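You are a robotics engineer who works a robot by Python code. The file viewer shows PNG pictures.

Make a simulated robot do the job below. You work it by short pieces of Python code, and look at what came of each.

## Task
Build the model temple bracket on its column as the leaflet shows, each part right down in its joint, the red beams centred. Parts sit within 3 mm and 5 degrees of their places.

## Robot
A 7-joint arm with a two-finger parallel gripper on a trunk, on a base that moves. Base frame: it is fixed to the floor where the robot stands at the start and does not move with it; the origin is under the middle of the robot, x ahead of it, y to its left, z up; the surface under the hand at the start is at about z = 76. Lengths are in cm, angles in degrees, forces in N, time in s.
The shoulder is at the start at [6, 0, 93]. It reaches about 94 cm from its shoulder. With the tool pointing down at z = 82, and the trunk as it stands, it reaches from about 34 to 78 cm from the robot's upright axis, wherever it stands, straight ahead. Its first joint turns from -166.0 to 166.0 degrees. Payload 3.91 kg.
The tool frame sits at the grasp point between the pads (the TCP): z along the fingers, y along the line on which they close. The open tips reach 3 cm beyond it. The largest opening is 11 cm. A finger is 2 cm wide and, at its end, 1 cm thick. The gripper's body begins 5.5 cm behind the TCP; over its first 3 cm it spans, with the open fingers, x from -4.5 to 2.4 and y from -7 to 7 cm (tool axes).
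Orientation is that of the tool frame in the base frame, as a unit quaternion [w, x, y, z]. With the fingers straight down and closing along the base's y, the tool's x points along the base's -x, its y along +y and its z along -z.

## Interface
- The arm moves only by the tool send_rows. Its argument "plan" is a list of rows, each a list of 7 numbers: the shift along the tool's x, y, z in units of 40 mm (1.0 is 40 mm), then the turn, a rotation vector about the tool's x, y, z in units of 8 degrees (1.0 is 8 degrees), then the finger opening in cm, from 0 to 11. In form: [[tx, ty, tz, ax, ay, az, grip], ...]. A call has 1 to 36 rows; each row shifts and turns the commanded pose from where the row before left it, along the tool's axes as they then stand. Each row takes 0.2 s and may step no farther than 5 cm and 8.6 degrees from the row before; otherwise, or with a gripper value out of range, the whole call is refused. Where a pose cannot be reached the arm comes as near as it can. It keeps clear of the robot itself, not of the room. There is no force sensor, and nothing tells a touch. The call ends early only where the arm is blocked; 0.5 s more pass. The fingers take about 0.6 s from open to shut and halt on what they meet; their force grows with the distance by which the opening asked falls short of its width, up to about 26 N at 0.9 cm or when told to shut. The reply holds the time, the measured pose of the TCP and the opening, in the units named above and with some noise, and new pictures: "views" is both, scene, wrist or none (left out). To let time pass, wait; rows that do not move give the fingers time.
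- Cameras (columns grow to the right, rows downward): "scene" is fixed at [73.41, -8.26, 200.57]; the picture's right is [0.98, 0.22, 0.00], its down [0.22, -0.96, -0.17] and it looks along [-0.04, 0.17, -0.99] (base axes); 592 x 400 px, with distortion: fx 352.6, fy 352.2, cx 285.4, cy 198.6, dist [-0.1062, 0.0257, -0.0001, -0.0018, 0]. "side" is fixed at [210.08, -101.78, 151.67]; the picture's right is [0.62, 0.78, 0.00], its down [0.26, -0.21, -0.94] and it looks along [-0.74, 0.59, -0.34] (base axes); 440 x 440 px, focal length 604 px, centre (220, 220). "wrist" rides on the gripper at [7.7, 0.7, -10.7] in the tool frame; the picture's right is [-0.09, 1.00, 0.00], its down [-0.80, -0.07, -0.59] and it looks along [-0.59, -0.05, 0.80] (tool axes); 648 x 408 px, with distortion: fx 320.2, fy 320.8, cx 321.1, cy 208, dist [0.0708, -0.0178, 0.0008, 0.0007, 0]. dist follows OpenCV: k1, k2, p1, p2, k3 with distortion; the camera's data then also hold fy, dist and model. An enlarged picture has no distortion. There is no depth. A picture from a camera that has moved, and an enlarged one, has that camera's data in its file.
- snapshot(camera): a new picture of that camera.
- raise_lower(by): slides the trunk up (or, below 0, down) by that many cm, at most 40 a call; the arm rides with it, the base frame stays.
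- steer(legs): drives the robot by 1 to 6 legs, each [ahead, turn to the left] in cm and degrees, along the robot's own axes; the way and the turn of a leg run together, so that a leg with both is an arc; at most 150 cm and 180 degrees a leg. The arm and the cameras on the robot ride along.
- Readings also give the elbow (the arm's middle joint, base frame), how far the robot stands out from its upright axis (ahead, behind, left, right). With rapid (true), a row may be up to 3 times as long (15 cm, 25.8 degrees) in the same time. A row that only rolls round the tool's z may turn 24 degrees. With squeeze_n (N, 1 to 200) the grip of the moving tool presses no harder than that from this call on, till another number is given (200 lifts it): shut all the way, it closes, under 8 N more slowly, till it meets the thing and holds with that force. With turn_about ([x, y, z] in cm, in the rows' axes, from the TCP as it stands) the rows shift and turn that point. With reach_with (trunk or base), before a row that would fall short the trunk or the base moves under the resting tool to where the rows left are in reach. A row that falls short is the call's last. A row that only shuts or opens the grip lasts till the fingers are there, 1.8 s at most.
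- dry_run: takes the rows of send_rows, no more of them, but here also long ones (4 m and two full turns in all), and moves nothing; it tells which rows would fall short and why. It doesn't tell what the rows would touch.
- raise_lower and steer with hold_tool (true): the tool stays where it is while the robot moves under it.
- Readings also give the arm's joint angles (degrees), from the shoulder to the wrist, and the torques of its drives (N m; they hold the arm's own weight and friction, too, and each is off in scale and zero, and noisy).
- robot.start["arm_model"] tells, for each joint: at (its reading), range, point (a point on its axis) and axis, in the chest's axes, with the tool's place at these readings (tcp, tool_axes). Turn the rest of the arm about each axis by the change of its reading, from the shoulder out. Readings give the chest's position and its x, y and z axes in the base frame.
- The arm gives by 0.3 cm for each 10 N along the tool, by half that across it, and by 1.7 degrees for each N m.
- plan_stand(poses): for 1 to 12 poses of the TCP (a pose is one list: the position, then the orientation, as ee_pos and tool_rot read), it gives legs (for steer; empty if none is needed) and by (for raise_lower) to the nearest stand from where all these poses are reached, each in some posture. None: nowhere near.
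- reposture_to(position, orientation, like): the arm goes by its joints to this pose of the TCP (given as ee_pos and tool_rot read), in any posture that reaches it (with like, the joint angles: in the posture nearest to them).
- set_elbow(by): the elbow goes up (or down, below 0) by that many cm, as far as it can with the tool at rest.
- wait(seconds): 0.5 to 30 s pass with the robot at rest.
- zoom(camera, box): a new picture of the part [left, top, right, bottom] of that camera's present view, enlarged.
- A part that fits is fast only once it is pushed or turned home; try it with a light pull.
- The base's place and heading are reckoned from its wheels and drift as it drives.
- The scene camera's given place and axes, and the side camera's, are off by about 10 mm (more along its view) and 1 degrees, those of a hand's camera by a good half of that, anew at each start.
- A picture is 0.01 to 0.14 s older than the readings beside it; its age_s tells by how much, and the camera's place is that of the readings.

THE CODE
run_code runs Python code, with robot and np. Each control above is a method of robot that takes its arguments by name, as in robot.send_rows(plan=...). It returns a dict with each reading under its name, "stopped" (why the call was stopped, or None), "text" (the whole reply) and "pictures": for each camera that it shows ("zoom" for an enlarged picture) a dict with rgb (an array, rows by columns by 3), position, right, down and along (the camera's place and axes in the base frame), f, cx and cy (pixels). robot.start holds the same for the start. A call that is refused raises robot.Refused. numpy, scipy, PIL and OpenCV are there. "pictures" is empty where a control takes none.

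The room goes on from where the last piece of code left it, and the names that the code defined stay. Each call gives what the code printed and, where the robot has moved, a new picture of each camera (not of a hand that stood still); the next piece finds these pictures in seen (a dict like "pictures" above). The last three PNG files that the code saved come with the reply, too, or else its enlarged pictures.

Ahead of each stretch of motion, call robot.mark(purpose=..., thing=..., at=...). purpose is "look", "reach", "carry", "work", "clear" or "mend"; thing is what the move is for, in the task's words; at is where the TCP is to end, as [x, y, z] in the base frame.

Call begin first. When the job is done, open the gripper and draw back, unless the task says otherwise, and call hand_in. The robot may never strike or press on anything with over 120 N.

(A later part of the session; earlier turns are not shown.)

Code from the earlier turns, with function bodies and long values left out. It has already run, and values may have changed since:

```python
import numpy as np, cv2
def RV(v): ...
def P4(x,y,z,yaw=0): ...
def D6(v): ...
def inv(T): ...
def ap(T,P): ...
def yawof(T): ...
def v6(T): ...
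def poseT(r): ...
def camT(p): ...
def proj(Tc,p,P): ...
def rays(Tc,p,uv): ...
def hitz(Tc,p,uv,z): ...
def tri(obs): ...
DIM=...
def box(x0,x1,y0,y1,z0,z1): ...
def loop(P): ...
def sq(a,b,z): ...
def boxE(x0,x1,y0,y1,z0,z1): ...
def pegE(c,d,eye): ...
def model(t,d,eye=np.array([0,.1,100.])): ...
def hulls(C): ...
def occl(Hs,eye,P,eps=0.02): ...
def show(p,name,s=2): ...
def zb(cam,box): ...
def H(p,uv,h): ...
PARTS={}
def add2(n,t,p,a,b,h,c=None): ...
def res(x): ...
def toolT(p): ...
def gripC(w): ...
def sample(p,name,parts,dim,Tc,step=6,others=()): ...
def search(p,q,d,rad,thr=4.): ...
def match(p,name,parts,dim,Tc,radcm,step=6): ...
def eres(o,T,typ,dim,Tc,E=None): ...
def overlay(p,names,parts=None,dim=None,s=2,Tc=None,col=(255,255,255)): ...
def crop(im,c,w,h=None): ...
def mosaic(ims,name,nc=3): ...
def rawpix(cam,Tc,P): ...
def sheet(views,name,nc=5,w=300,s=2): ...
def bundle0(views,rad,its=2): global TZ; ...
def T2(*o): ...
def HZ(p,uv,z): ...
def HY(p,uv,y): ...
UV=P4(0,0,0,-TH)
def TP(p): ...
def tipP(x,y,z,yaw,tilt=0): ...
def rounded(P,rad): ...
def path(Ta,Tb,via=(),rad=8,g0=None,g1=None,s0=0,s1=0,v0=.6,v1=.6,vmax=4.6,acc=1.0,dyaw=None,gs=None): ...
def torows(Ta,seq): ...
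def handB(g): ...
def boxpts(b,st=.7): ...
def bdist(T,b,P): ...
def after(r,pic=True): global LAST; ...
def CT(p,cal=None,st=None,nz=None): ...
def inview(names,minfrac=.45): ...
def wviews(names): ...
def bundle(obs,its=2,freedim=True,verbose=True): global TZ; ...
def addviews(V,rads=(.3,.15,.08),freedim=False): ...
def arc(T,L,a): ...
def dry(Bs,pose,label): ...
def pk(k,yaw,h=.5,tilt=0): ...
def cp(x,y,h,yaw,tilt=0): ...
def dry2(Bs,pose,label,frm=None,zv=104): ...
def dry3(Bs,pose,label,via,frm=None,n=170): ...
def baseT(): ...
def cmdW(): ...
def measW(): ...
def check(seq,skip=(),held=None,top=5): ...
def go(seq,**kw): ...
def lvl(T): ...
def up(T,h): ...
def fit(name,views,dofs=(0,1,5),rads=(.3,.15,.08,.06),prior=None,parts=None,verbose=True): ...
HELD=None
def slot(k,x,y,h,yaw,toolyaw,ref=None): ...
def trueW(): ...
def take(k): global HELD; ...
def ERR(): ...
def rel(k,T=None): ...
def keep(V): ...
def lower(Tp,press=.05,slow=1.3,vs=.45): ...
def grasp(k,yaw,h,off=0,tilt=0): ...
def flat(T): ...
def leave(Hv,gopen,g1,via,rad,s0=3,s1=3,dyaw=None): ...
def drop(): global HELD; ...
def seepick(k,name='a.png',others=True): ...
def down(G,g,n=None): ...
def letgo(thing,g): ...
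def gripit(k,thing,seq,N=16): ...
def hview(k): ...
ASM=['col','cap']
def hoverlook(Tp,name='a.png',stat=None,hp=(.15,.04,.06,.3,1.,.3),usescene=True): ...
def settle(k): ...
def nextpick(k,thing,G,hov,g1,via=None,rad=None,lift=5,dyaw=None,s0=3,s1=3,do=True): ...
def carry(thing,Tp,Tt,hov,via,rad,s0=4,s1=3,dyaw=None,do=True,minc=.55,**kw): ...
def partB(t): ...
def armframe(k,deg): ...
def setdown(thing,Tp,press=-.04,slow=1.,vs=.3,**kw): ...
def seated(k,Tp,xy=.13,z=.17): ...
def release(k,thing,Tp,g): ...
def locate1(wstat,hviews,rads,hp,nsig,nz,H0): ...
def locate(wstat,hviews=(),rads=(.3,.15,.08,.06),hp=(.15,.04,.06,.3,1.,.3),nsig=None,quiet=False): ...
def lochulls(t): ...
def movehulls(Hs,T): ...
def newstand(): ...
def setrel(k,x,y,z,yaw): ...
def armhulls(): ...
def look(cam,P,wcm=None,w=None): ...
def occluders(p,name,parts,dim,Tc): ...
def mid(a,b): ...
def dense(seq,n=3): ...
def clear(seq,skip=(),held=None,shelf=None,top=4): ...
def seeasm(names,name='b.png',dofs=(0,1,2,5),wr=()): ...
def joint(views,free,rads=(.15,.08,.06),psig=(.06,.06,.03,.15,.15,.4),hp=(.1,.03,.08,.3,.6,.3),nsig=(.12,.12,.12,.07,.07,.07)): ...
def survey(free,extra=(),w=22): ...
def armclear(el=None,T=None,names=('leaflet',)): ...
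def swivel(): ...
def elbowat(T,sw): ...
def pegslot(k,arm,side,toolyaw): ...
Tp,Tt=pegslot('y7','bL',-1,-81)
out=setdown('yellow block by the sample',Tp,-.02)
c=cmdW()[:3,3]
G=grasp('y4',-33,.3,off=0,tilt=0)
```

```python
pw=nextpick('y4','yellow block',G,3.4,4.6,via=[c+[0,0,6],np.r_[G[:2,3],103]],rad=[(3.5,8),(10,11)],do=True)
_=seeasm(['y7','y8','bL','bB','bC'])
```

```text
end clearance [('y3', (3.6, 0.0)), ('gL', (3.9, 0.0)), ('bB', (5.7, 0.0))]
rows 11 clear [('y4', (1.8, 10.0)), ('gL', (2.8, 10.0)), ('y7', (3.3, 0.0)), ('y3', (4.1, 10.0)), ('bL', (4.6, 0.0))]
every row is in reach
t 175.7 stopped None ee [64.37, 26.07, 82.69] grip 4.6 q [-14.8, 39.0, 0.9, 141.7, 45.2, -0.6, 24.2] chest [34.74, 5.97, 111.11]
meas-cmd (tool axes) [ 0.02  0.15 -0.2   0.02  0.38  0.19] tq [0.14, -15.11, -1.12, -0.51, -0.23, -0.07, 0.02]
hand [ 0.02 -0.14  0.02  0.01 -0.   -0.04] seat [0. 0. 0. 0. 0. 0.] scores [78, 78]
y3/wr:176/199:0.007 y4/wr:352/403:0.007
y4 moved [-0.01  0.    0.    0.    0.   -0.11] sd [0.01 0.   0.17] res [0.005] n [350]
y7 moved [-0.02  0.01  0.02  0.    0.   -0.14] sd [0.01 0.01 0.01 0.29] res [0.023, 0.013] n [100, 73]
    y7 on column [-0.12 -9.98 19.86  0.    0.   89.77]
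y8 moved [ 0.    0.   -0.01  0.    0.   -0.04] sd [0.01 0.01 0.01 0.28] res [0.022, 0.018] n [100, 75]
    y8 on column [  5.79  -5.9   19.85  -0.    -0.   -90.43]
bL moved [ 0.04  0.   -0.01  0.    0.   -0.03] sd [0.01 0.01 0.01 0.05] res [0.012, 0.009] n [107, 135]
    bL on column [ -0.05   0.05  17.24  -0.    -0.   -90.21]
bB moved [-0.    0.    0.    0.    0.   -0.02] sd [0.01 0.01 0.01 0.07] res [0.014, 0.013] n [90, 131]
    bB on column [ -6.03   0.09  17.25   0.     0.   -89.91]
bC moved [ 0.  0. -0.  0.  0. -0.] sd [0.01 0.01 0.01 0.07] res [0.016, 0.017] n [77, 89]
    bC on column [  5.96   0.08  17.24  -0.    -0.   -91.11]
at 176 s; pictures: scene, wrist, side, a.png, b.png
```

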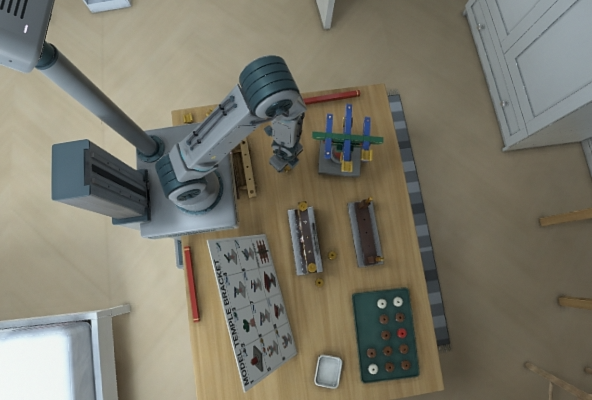

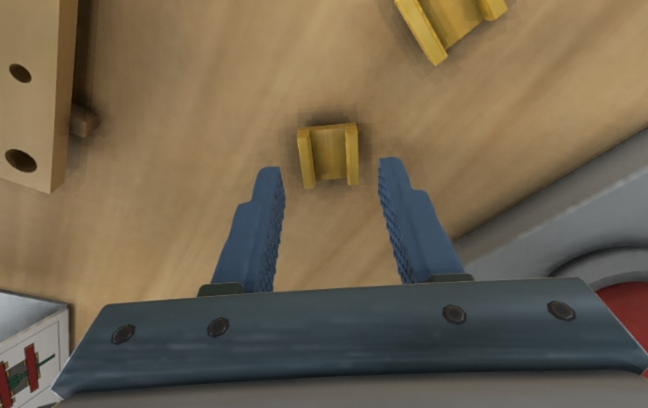

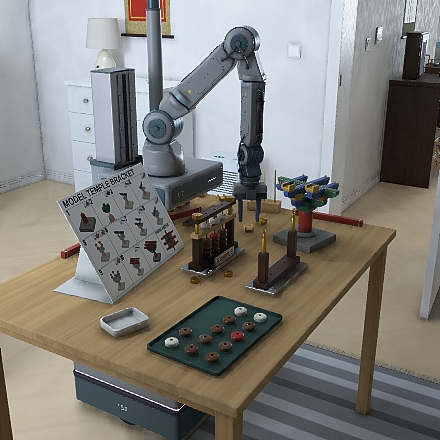

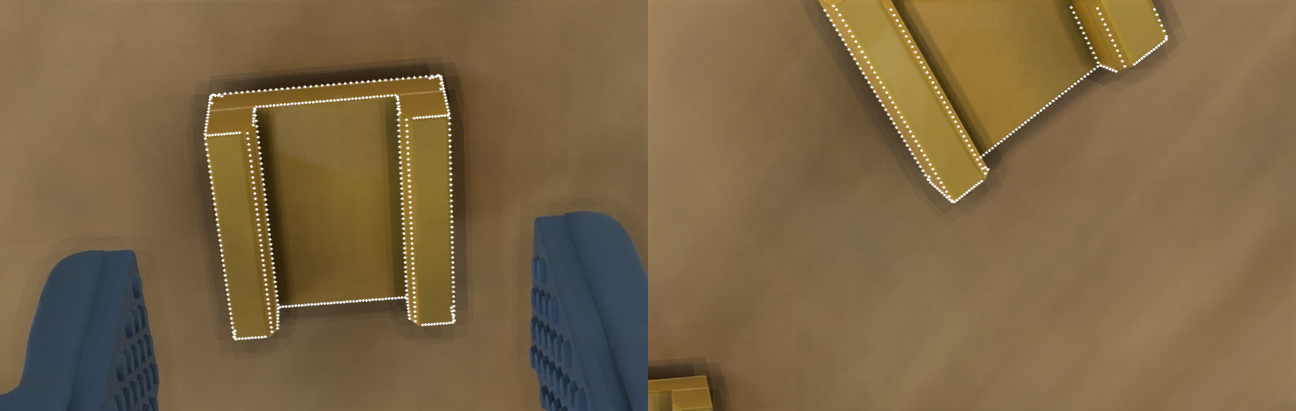

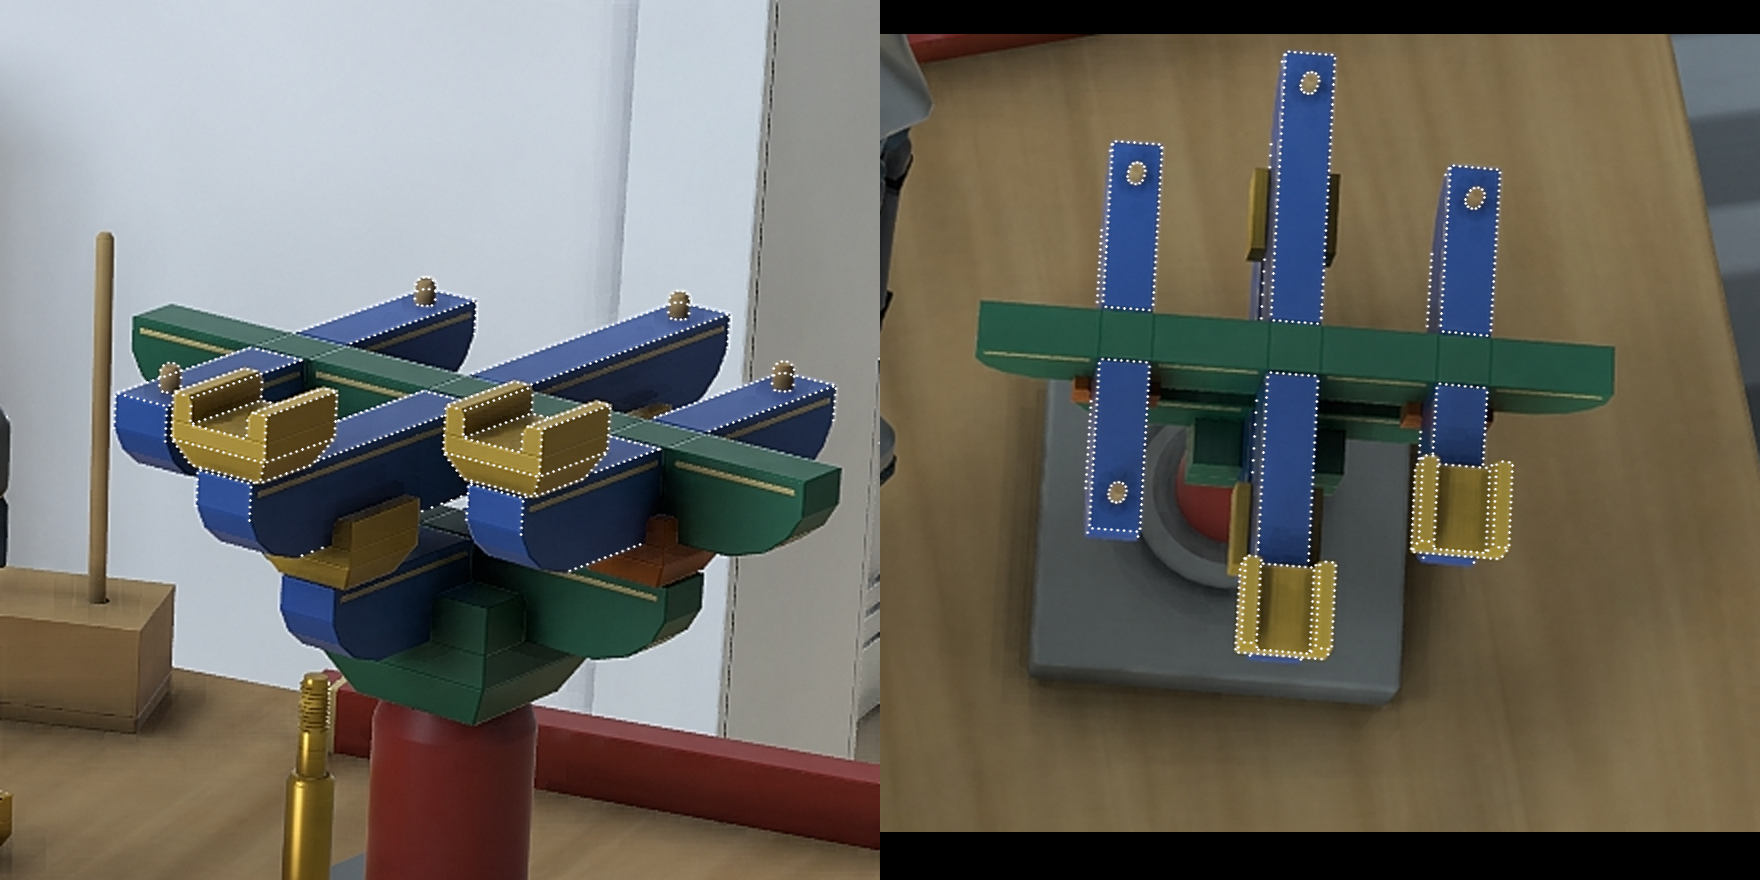

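```python
G=grasp('y4',-33,.3,off=0,tilt=0)
_=gripit('y4','yellow block',down(G,4.4),N=14)
Tp,Tt=pegslot('y4','bB',-1,-81)
print('slot in column frame',np.round((inv(PARTS['col']['T'])@Tp)[:3,3],2))
c=cmdW()[:3,3]
_=carry('yellow block',Tp,Tt,1.5,[np.r_[c[:2],104],np.r_[Tt[:2,3],104.5]],[(11,10),(9,3.5)],do=False)
```

```text
t 177.9 stopped None ee [64.44, 26.03, 79.09] grip 3.03 q [-8.3, 46.3, 7.9, 140.0, 43.1, -8.5, 24.8] chest [34.76, 5.99, 111.11]
meas-cmd (tool axes) [ 0.09  0.12  0.02 -0.15  0.49  0.32] tq [-0.32, -16.14, -0.4, 0.24, -0.15, 0.0, 0.04]
hand [ 0.04 -0.03 -0.06 -0.01  0.01 -0.01] seat [0. 0. 0. 0. 0. 0.] scores [33, 32]
y3/wr:220/245:0.006
y4 moved [-0.04  0.08  0.    0.    0.   -0.09] sd [0.   0.   0.18] res [0.003] n [314]
in hand [ 0.06 -0.01 -3.15 -0.2  -0.12  0.06]
slot in column frame [-6.02 -5.9  19.84]
rows 12 clear [('bB/held', (0.8, 11.0)), ('bB', (0.9, 11.0)), ('gL', (2.8, 0.7)), ('y7/held', (3.0, 11.0)), ('y7', (3.7, 10.3))]
every row is in reach
not moved
at 178 s; pictures: scene, wrist, side, 781_zoom.png, 782_zoom.png
```

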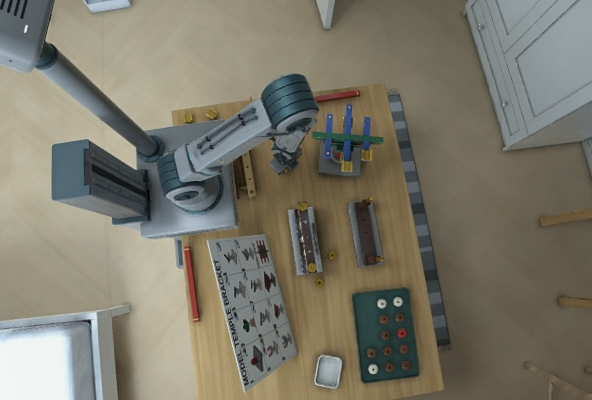

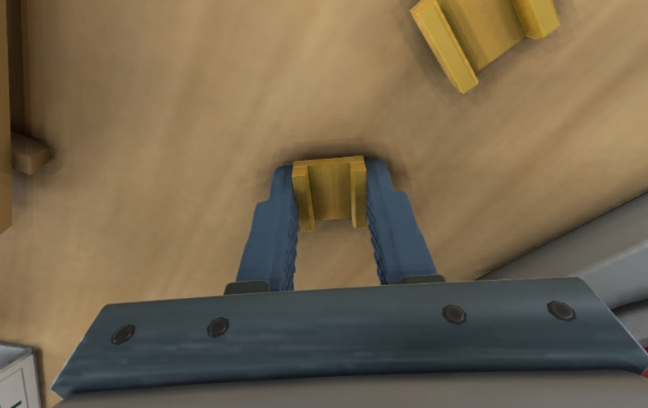

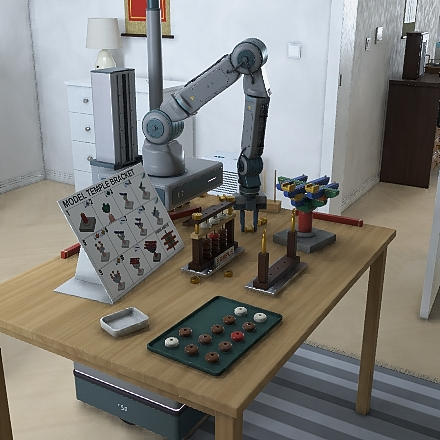

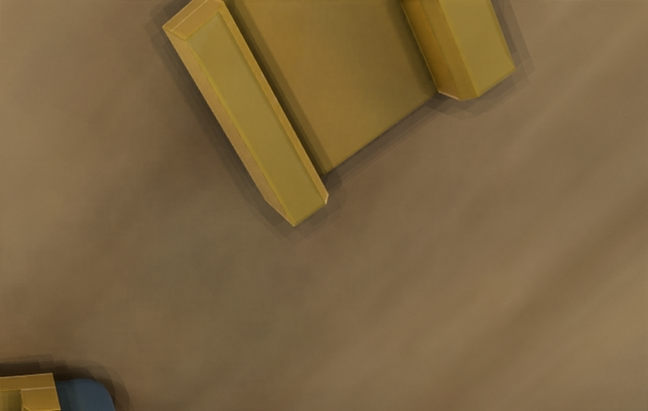

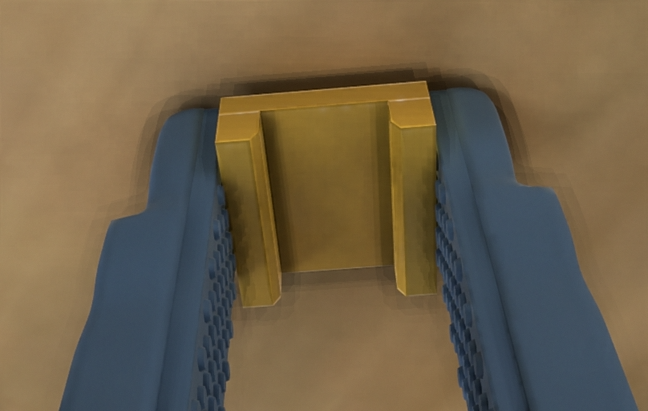

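```python
_=carry('yellow block',Tp,Tt,1.5,[np.r_[c[:2],104],np.r_[Tt[:2,3],104.5]],[(11,10),(9,3.5)],hp=(.2,.04,.15,.3,1.5,.3))
```

```text
rows 12 clear [('bB/held', (0.8, 11.0)), ('bB', (0.9, 11.0)), ('gL', (2.8, 0.7)), ('y7/held', (3.0, 11.0)), ('y7', (3.7, 10.3))]
every row is in reach
t 180.7 stopped None ee [77.52, 28.04, 100.4] grip 3.03 q [-49.9, 29.8, -52.6, 119.7, 33.5, 46.2, 79.3] chest [34.77, 6.0, 111.07]
meas-cmd (tool axes) [0.17 0.2  0.04 0.04 0.24 0.12] tq [-0.41, -14.15, -5.17, -4.17, -0.17, -0.13, 0.0]
hand [-0.12 -0.16 -0.09  0.07 -0.   -0.06] seat [-0.04  0.    0.06 -0.04  0.15 -0.06] scores [304, 304]
r1/wr:31/67:0.005 y6/wr:149/150:0.009 bB/wr:53/53:0.007 y8/wr:409/455:0.011 y7/wr:224/257:0.010 gL/wr:63/63:0.007 y4/wr:304/328:0.008 y4/si:66/66:0.021 y4/sc:5/5:0.035
y4 vs slot [-0.02  0.04  1.49 -0.06  0.39  0.  ]  on column [-5.98 -5.88 21.33]
at 181 s; pictures: scene, wrist, side, a.png
```

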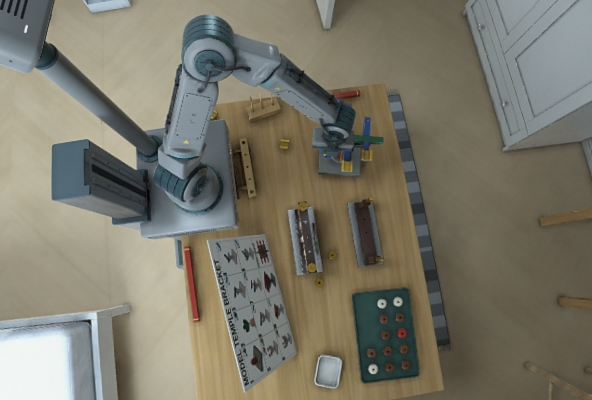

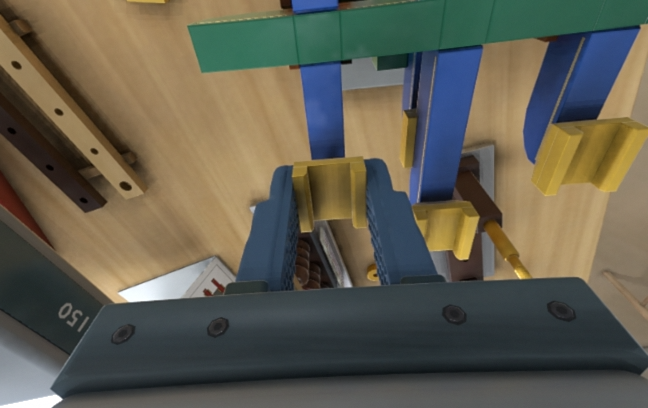

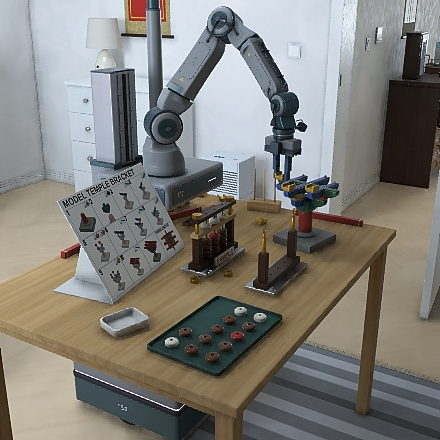

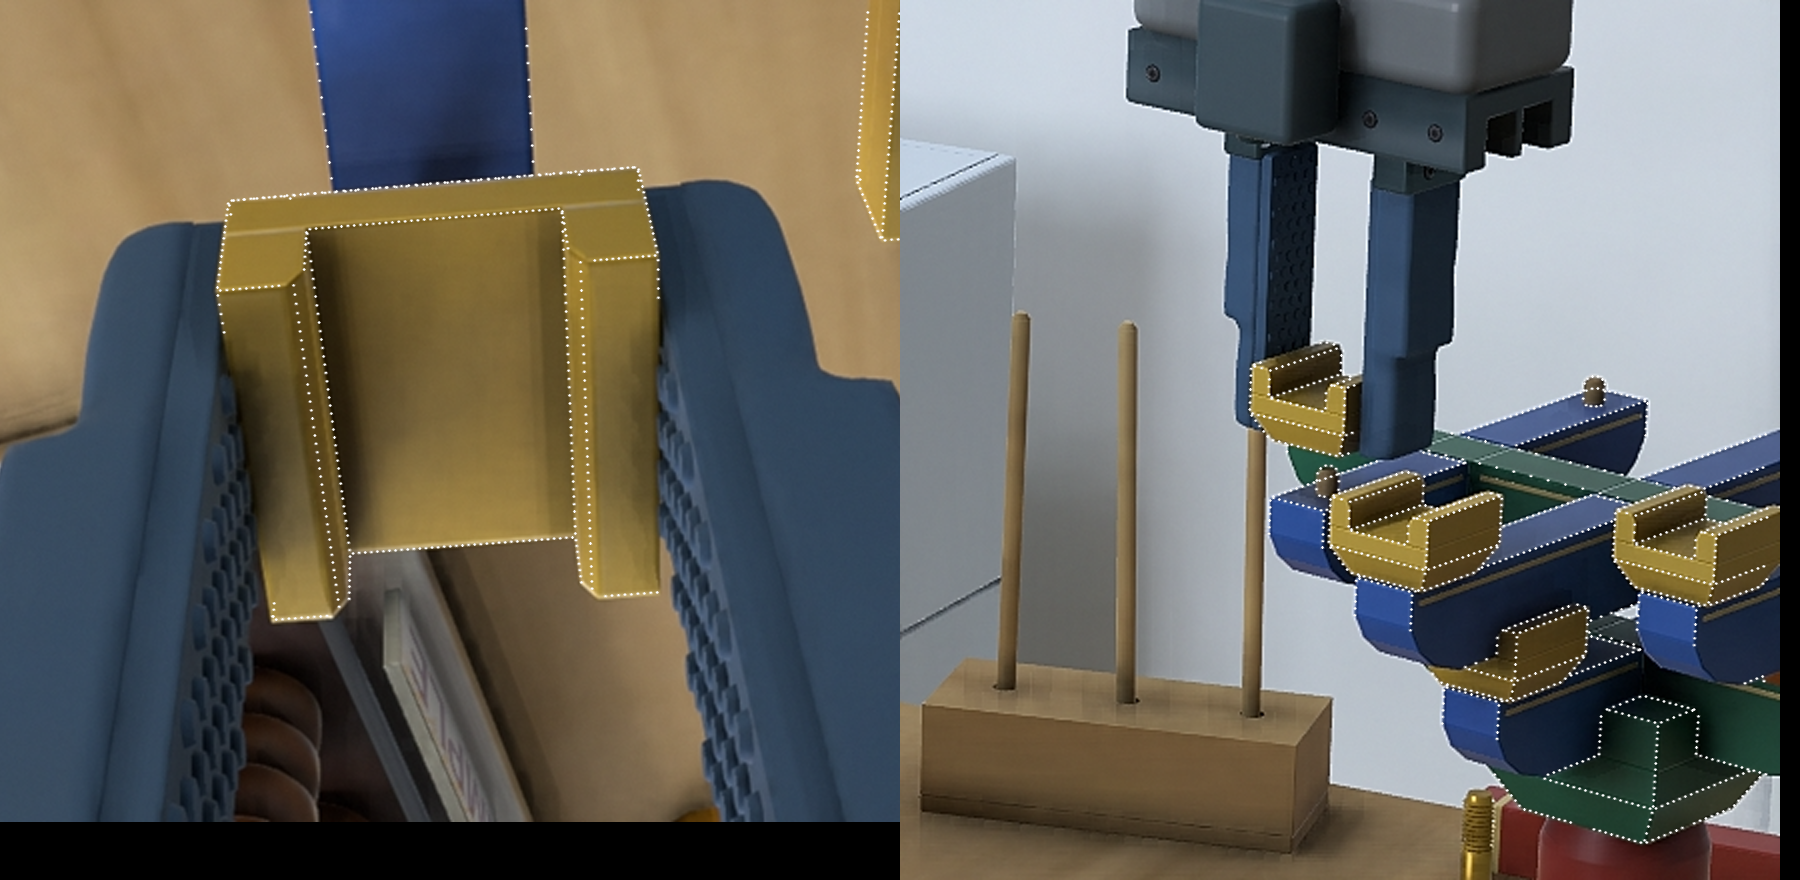

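```python
_=setdown('yellow block',Tp,-.02)
_=release('y4','yellow block',Tp,4.4)
print(ASM, HELD is None)
c=cmdW()[:3,3]
G=grasp('y3',2.6,.3,off=0,tilt=0)
pw=nextpick('y3','yellow block',G,3.4,4.6,via=[c+[0,0,6],np.r_[G[:2,3],103]],rad=[(3.5,7),(8,11)],do=False)
```

```text
t 182.0 stopped None ee [77.42, 27.85, 98.94] grip 3.03 q [-48.4, 31.2, -50.8, 120.4, 35.3, 44.4, 77.8] chest [34.77, 5.99, 111.07]
meas-cmd (tool axes) [0.13 0.07 0.06 0.16 0.61 0.13] tq [-0.76, -14.39, -5.3, -4.06, -0.21, -0.07, 0.02]
hand [-0.16  0.02 -0.15 -0.02  0.03 -0.07] seat [-0.    0.    0.01  0.02  0.04 -0.03] scores [267, 268]
r1/wr:31/58:0.004 y6/wr:147/148:0.009 y8/wr:383/411:0.012 y7/wr:214/243:0.011 gL/wr:65/65:0.010 y4/wr:304/329:0.008 y4/si:61/62:0.021 y4/sc:5/5:0.051
y4 vs slot [ 0.06  0.05  0.06 -0.05  0.44  0.03]  on column [-5.97 -5.96 19.89]
t 182.7 stopped None ee [77.43, 27.8, 98.95] grip 4.38 q [-48.6, 31.3, -50.9, 120.4, 35.1, 44.3, 78.0] chest [34.77, 5.97, 111.07]
meas-cmd (tool axes) [ 0.03  0.2  -0.09  0.14  0.29  0.17] tq [0.06, -14.53, -4.98, -4.15, -0.09, -0.01, -0.03]
['col', 'cap', 'bA', 'gS', 'o1', 'o2', 'y5', 'y6', 'bL', 'bB', 'bC', 'gL', 'y8', 'y7', 'y4'] True
end clearance [('gL', (4.7, 0.0)), ('rods', (6.6, 0.0)), ('shelf', (7.1, 0.0))]
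rows 13 clear [('y3', (1.8, 12.0)), ('y4', (3.3, 0.0)), ('gL', (4.0, 12.0)), ('bB', (4.6, 0.0)), ('y7', (5.6, 0.0))]
every row is in reach
at 183 s; pictures: scene, wrist, side, a.png
```

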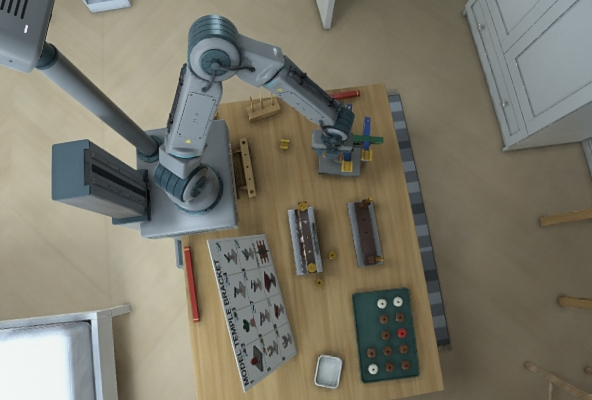

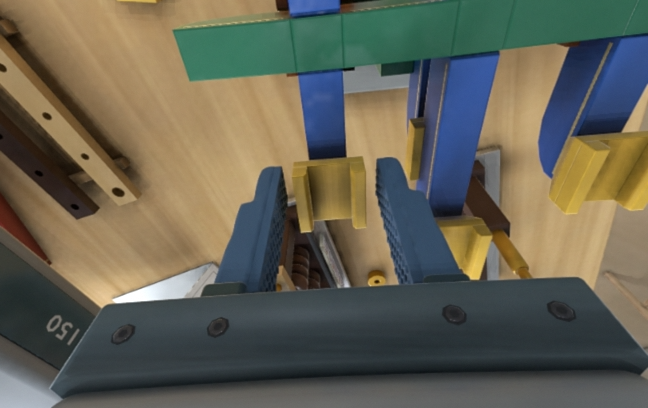

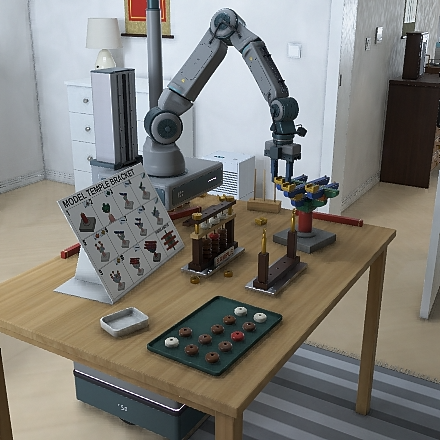

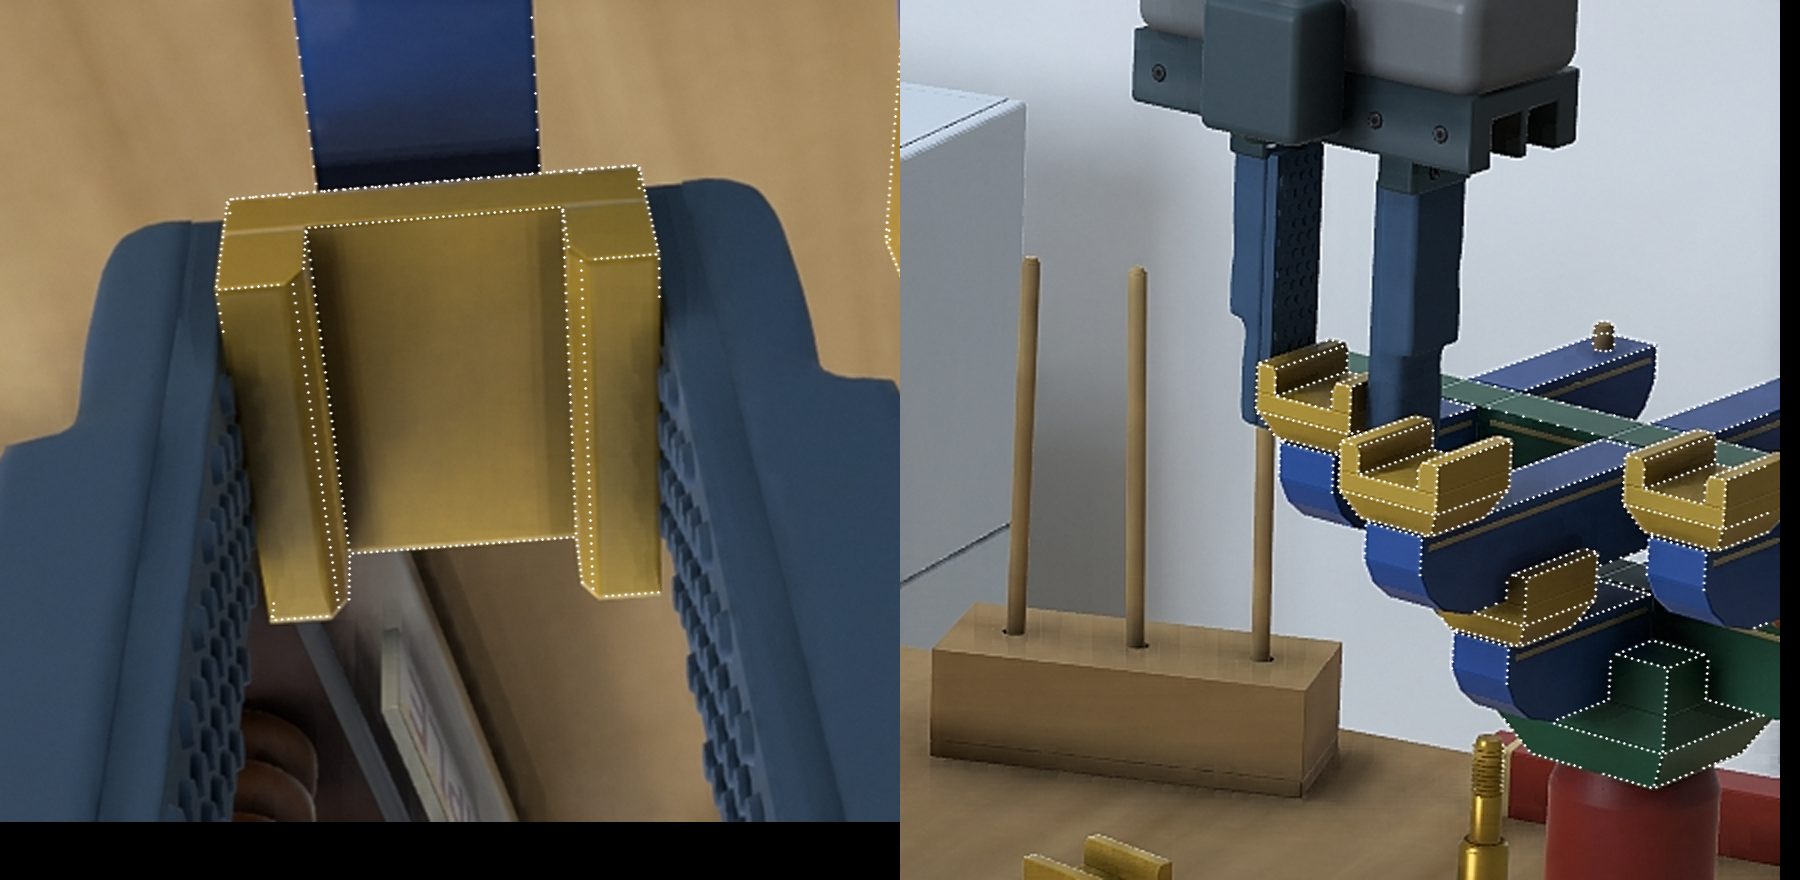

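```python
pw=nextpick('y3','yellow block',G,3.4,4.6,via=[c+[0,0,6],np.r_[G[:2,3],103]],rad=[(3.5,7),(8,11)],do=True)
_=seeasm(['y4','y7','y8','bL','bB','bC'])
```

```text
end clearance [('gL', (4.7, 0.0)), ('rods', (6.6, 0.0)), ('shelf', (7.1, 0.0))]
rows 13 clear [('y3', (1.8, 12.0)), ('y4', (3.3, 0.0)), ('gL', (4.0, 12.0)), ('bB', (4.6, 0.0)), ('y7', (5.6, 0.0))]
every row is in reach
t 186.1 stopped None ee [61.89, 33.99, 82.66] grip 4.57 q [-33.8, 40.1, -5.1, 135.5, 37.1, 5.6, 11.5] chest [34.77, 5.99, 111.1]
meas-cmd (tool axes) [-0.03  0.13 -0.07 -0.28  0.3   0.05] tq [0.04, -16.69, -1.23, -0.48, -0.22, 0.0, -0.03]
hand [ 0.   -0.16  0.03  0.01 -0.   -0.01] seat [0. 0. 0. 0. 0. 0.] scores [43, 43]
y3/wr:356/402:0.004
y3 moved [ 0.    0.    0.    0.    0.   -0.05] sd [0.01 0.   0.17] res [0.004] n [351]
y4 moved [-0.04 -0.03  0.    0.    0.   -0.02] sd [0.01 0.01 0.01 0.28] res [0.021, 0.016] n [87, 76]
    y4 on column [ -6.01  -5.92  19.84   0.     0.   -89.9 ]
y7 moved [-0.01  0.    0.01  0.    0.    0.05] sd [0.01 0.01 0.01 0.28] res [0.021, 0.01] n [100, 62]
    y7 on column [-0.12 -9.99 19.87  0.    0.   89.82]
y8 moved [ 0.01 -0.01 -0.    0.    0.    0.05] sd [0.01 0.01 0.01 0.28] res [0.022, 0.011] n [101, 74]
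    y8 on column [  5.79  -5.9   19.85  -0.    -0.   -90.38]
bL moved [ 0.01  0.    0.01  0.    0.   -0.  ] sd [0.01 0.01 0.01 0.05] res [0.013, 0.011] n [107, 133]
    bL on column [ -0.04   0.04  17.25  -0.    -0.   -90.21]
bB moved [0.01 0.   0.   0.   0.   0.1 ] sd [0.01 0.01 0.01 0.07] res [0.009, 0.015] n [66, 87]
    bB on column [ -6.03   0.08  17.25   0.     0.   -89.81]
bC moved [ 0.01  0.    0.01  0.    0.   -0.03] sd [0.01 0.01 0.01 0.08] res [0.016, 0.018] n [72, 89]
    bC on column [  5.96   0.08  17.25  -0.    -0.   -91.14]
at 186 s; pictures: scene, wrist, side, a.png, b.png
```

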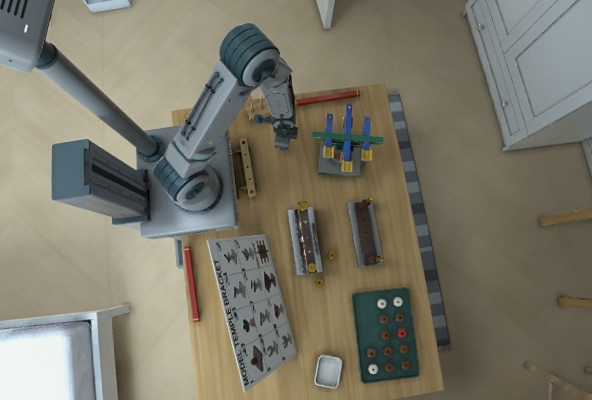

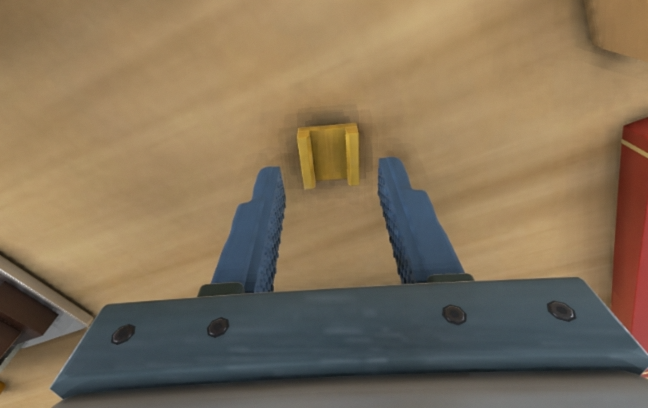

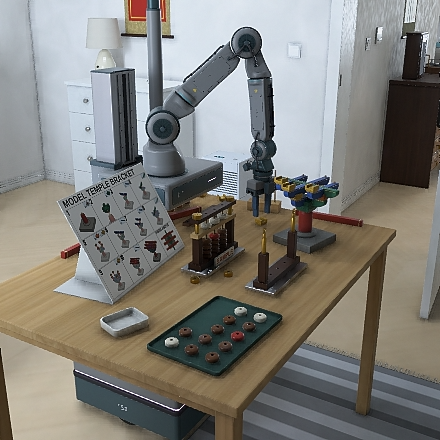

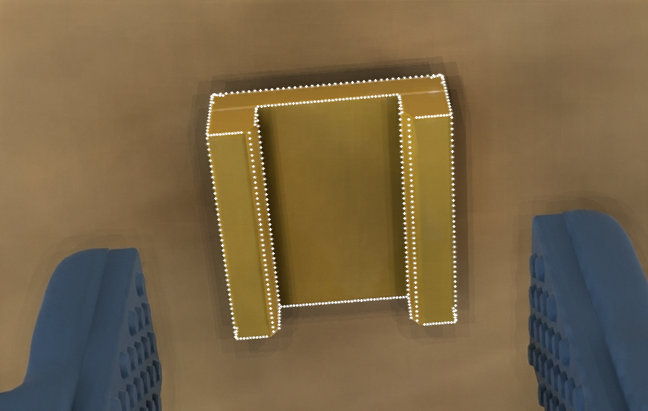

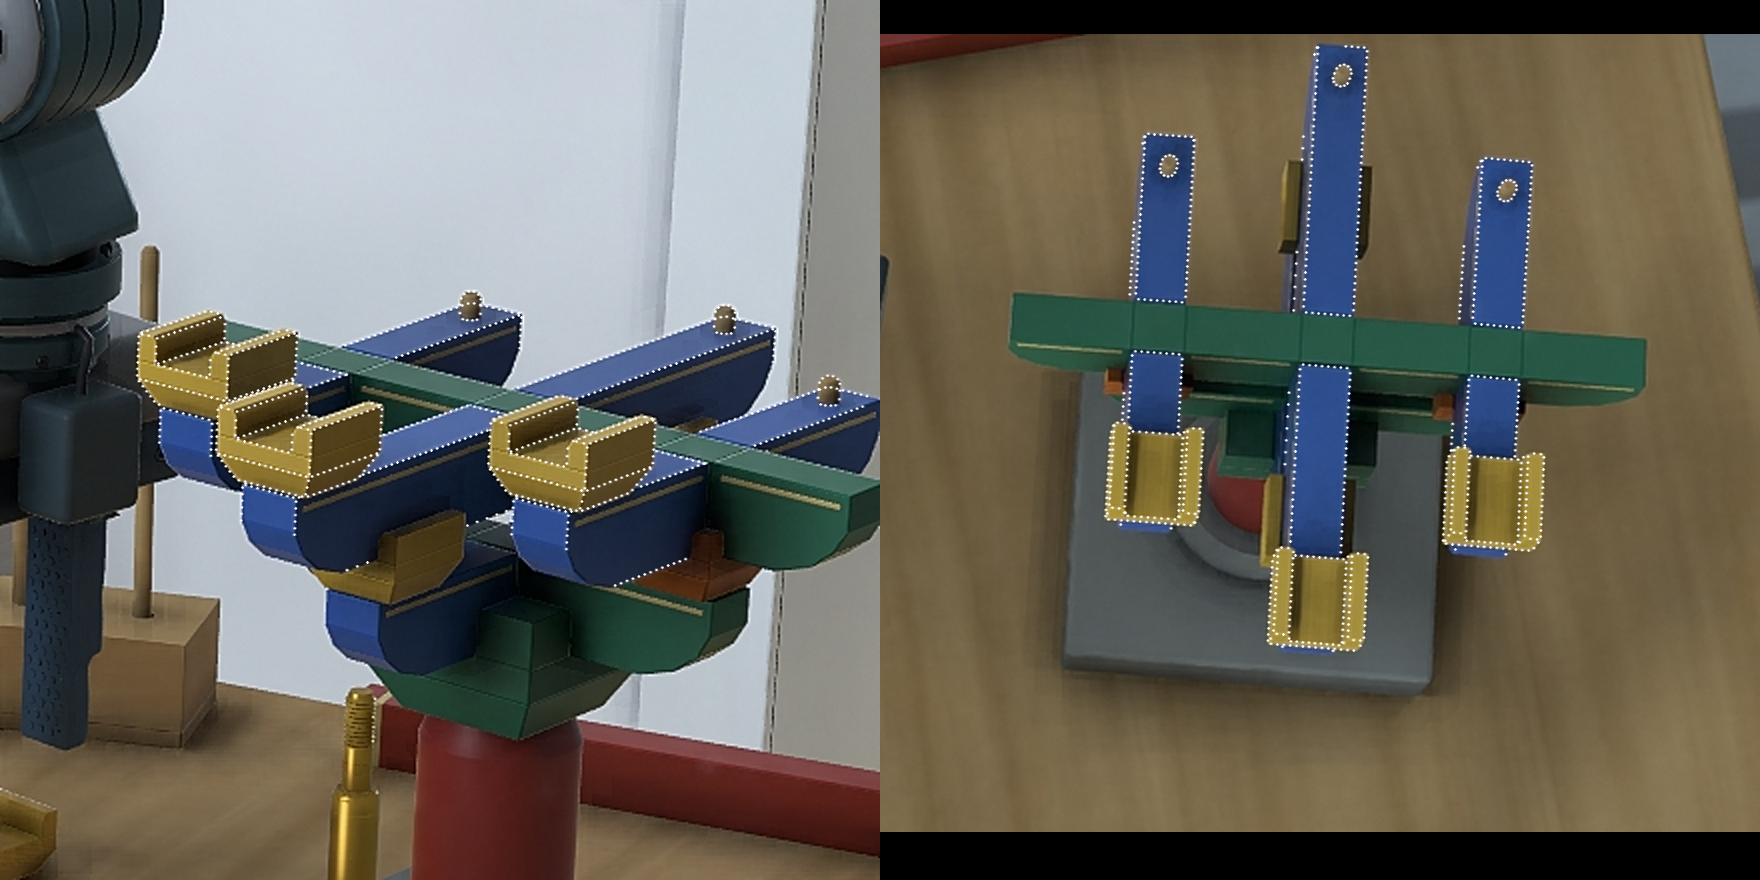

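```python
G=grasp('y3',2.6,.3,off=0,tilt=0)
_=gripit('y3','yellow block',down(G,4.4),N=14)
Tp,Tt=pegslot('y3','bC',+1,-81)
print('peg slot in column frame',np.round((inv(PARTS['col']['T'])@Tp)[:3,3],2))
Tp,Tt=slot('y3',0,0,0,0,-81,ref=PARTS['col']['T']@P4(5.99,6.06,19.84,90))
print('slot in column frame',np.round((inv(PARTS['col']['T'])@Tp)[:3,3],2), v6(inv(PARTS['col']['T'])@Tp), v6(Tt))
c=cmdW()[:3,3]
_=carry('yellow block',Tp,Tt,1.5,[np.r_[c[:2],104],np.r_[Tt[:2,3],104.5]],[(11,10),(9,3.5)],do=False)
```

```text
t 188.3 stopped None ee [62.02, 34.1, 79.2] grip 3.06 q [-29.3, 46.0, -0.1, 133.8, 37.0, 0.3, 10.6] chest [34.76, 5.99, 111.1]
meas-cmd (tool axes) [-0.11 -0.02 -0.13 -0.41  0.67  0.06] tq [-0.02, -16.87, -1.2, -0.12, -0.18, -0.02, 0.01]
y3 moved [0.08 0.01 0.   0.   0.   0.48] sd [0.   0.   0.18] res [0.007] n [296]
in hand [ 0.02 -0.01 -3.39 -0.15 -0.37  0.5 ]
peg slot in column frame [ 6.08  6.06 19.84]
slot in column frame [ 5.99  6.06 19.84] [  5.99   6.06  19.84  -0.    -0.   -90.  ] [  87.65   41.74   99.15 -117.84 -135.82   -0.55]
rows 16 clear [('bC/held', (0.8, 15.0)), ('bC', (1.2, 15.0)), ('bL/held', (3.9, 15.0)), ('gL/held', (3.9, 15.0)), ('gL', (4.0, 2.7))]
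every row is in reach
not moved
at 188 s; pictures: scene, wrist, side, 823_zoom.png
```

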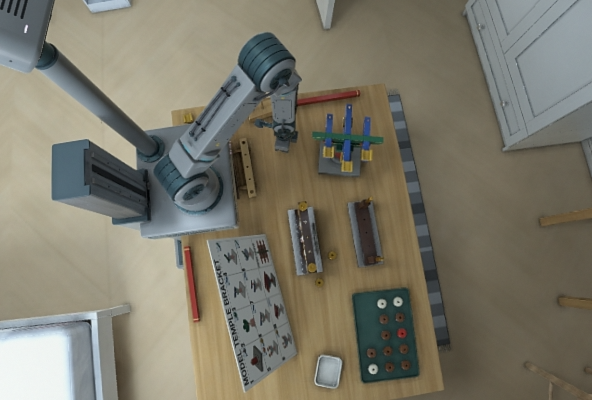

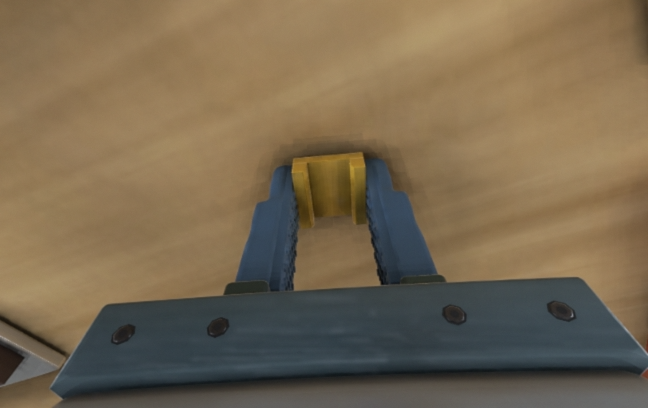

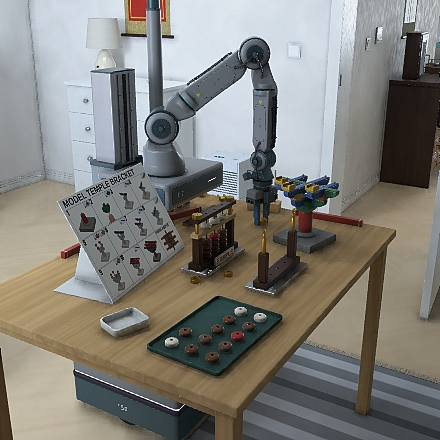

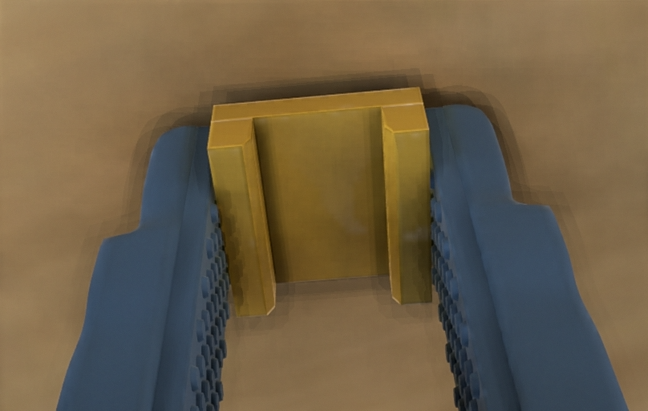

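```python
_=carry('yellow block',Tp,Tt,1.5,[np.r_[c[:2],104],np.r_[Tt[:2,3],104.5]],[(11,10),(9,3.5)],hp=(.2,.04,.15,.3,1.5,.3))
```

```text
rows 16 clear [('bC/held', (0.8, 15.0)), ('bC', (1.2, 15.0)), ('bL/held', (3.9, 15.0)), ('gL/held', (3.9, 15.0)), ('gL', (4.0, 2.7))]
every row is in reach
t 191.9 stopped None ee [87.68, 41.3, 100.57] grip 3.05 q [-44.4, 49.3, -49.6, 85.8, 40.7, 63.9, 89.3] chest [34.77, 6.0, 111.13]
meas-cmd (tool axes) [ 0.01  0.04 -0.08  0.09  0.39  0.27] tq [-0.59, -21.25, -7.17, -4.72, -0.16, -0.03, 0.05]
hand [-0.09  0.04  0.08  0.    0.09 -0.15] seat [ 0.05 -0.   -0.11 -0.07 -0.15  0.05] scores [318, 319]
r1/wr:26/26:0.007 y5/wr:158/159:0.011 col/wr:49/49:0.024 bB/wr:92/92:0.022 bL/wr:101/101:0.014 bC/wr:35/35:0.006 gL/wr:69/69:0.023 y3/wr:316/330:0.006 y3/si:66/66:0.019 y3/sc:16/16:0.014
y3 vs slot [ 0.    0.07  1.62 -0.02  0.34 -0.17]  on column [ 6.06  6.06 21.46]
at 192 s; pictures: scene, wrist, side, a.png
```

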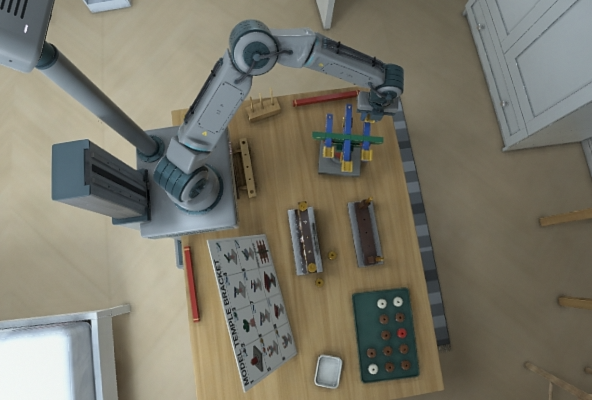

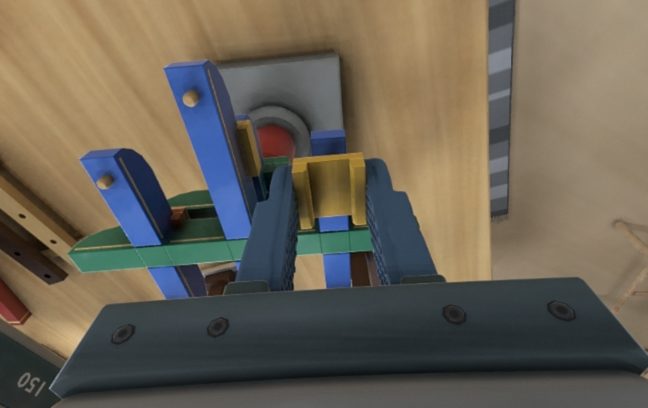

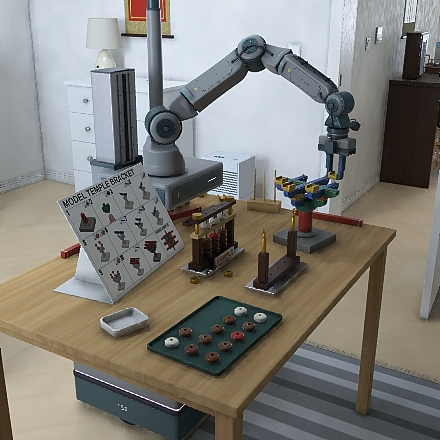

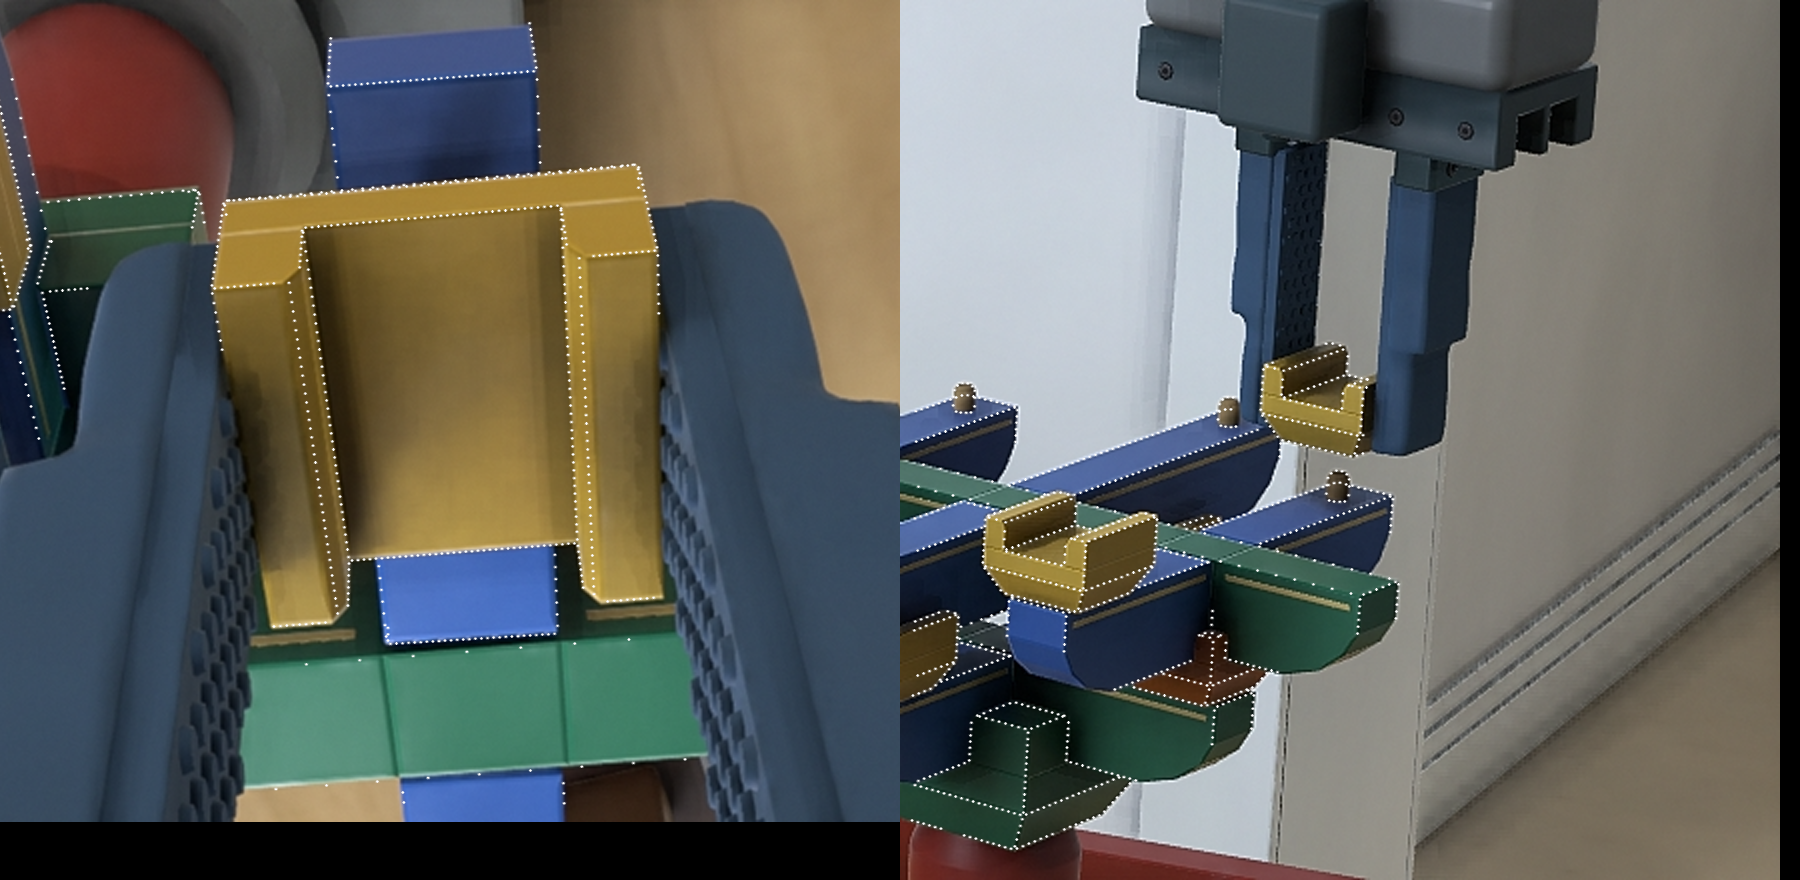

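```python
_=setdown('yellow block',Tp,-.02)
_=seeasm(['y8','bC'])
```

```text
t 193.4 stopped None ee [87.63, 41.38, 99.14] grip 3.05 q [-44.3, 50.5, -48.9, 86.3, 41.2, 62.3, 89.2] chest [34.76, 5.99, 111.13]
meas-cmd (tool axes) [-0.01  0.07 -0.1   0.03  0.2   0.29] tq [-0.19, -20.18, -7.12, -4.3, -0.1, -0.13, -0.05]
hand [-0.02  0.03  0.04  0.19  0.04  0.03] seat [-0.03 -0.    0.05 -0.01 -0.01  0.06] scores [294, 294]
y5/wr:160/160:0.011 col/wr:55/55:0.017 bB/wr:89/89:0.016 bL/wr:103/103:0.015 bC/wr:34/34:0.016 gL/wr:68/68:0.029 y3/wr:292/327:0.006 y3/si:67/67:0.014 y3/sc:18/18:0.022
y3 vs slot [-0.01  0.01  0.02 -0.12 -0.25 -0.25]  on column [ 6.    6.07 19.86]
y8 moved [-0.03  0.04  0.02  0.    0.    0.56] sd [0.01 0.01 0.01 0.24] res [0.022, 0.01] n [102, 97]
    y8 on column [  5.83  -5.88  19.87   0.     0.   -89.82]
bC moved [-0.01 -0.01  0.    0.    0.    0.49] sd [0.01 0.01 0.01 0.07] res [0.01, 0.017] n [56, 76]
    bC on column [  5.95   0.08  17.25  -0.    -0.   -90.64]
at 193 s; pictures: scene, wrist, side, a.png, b.png
```

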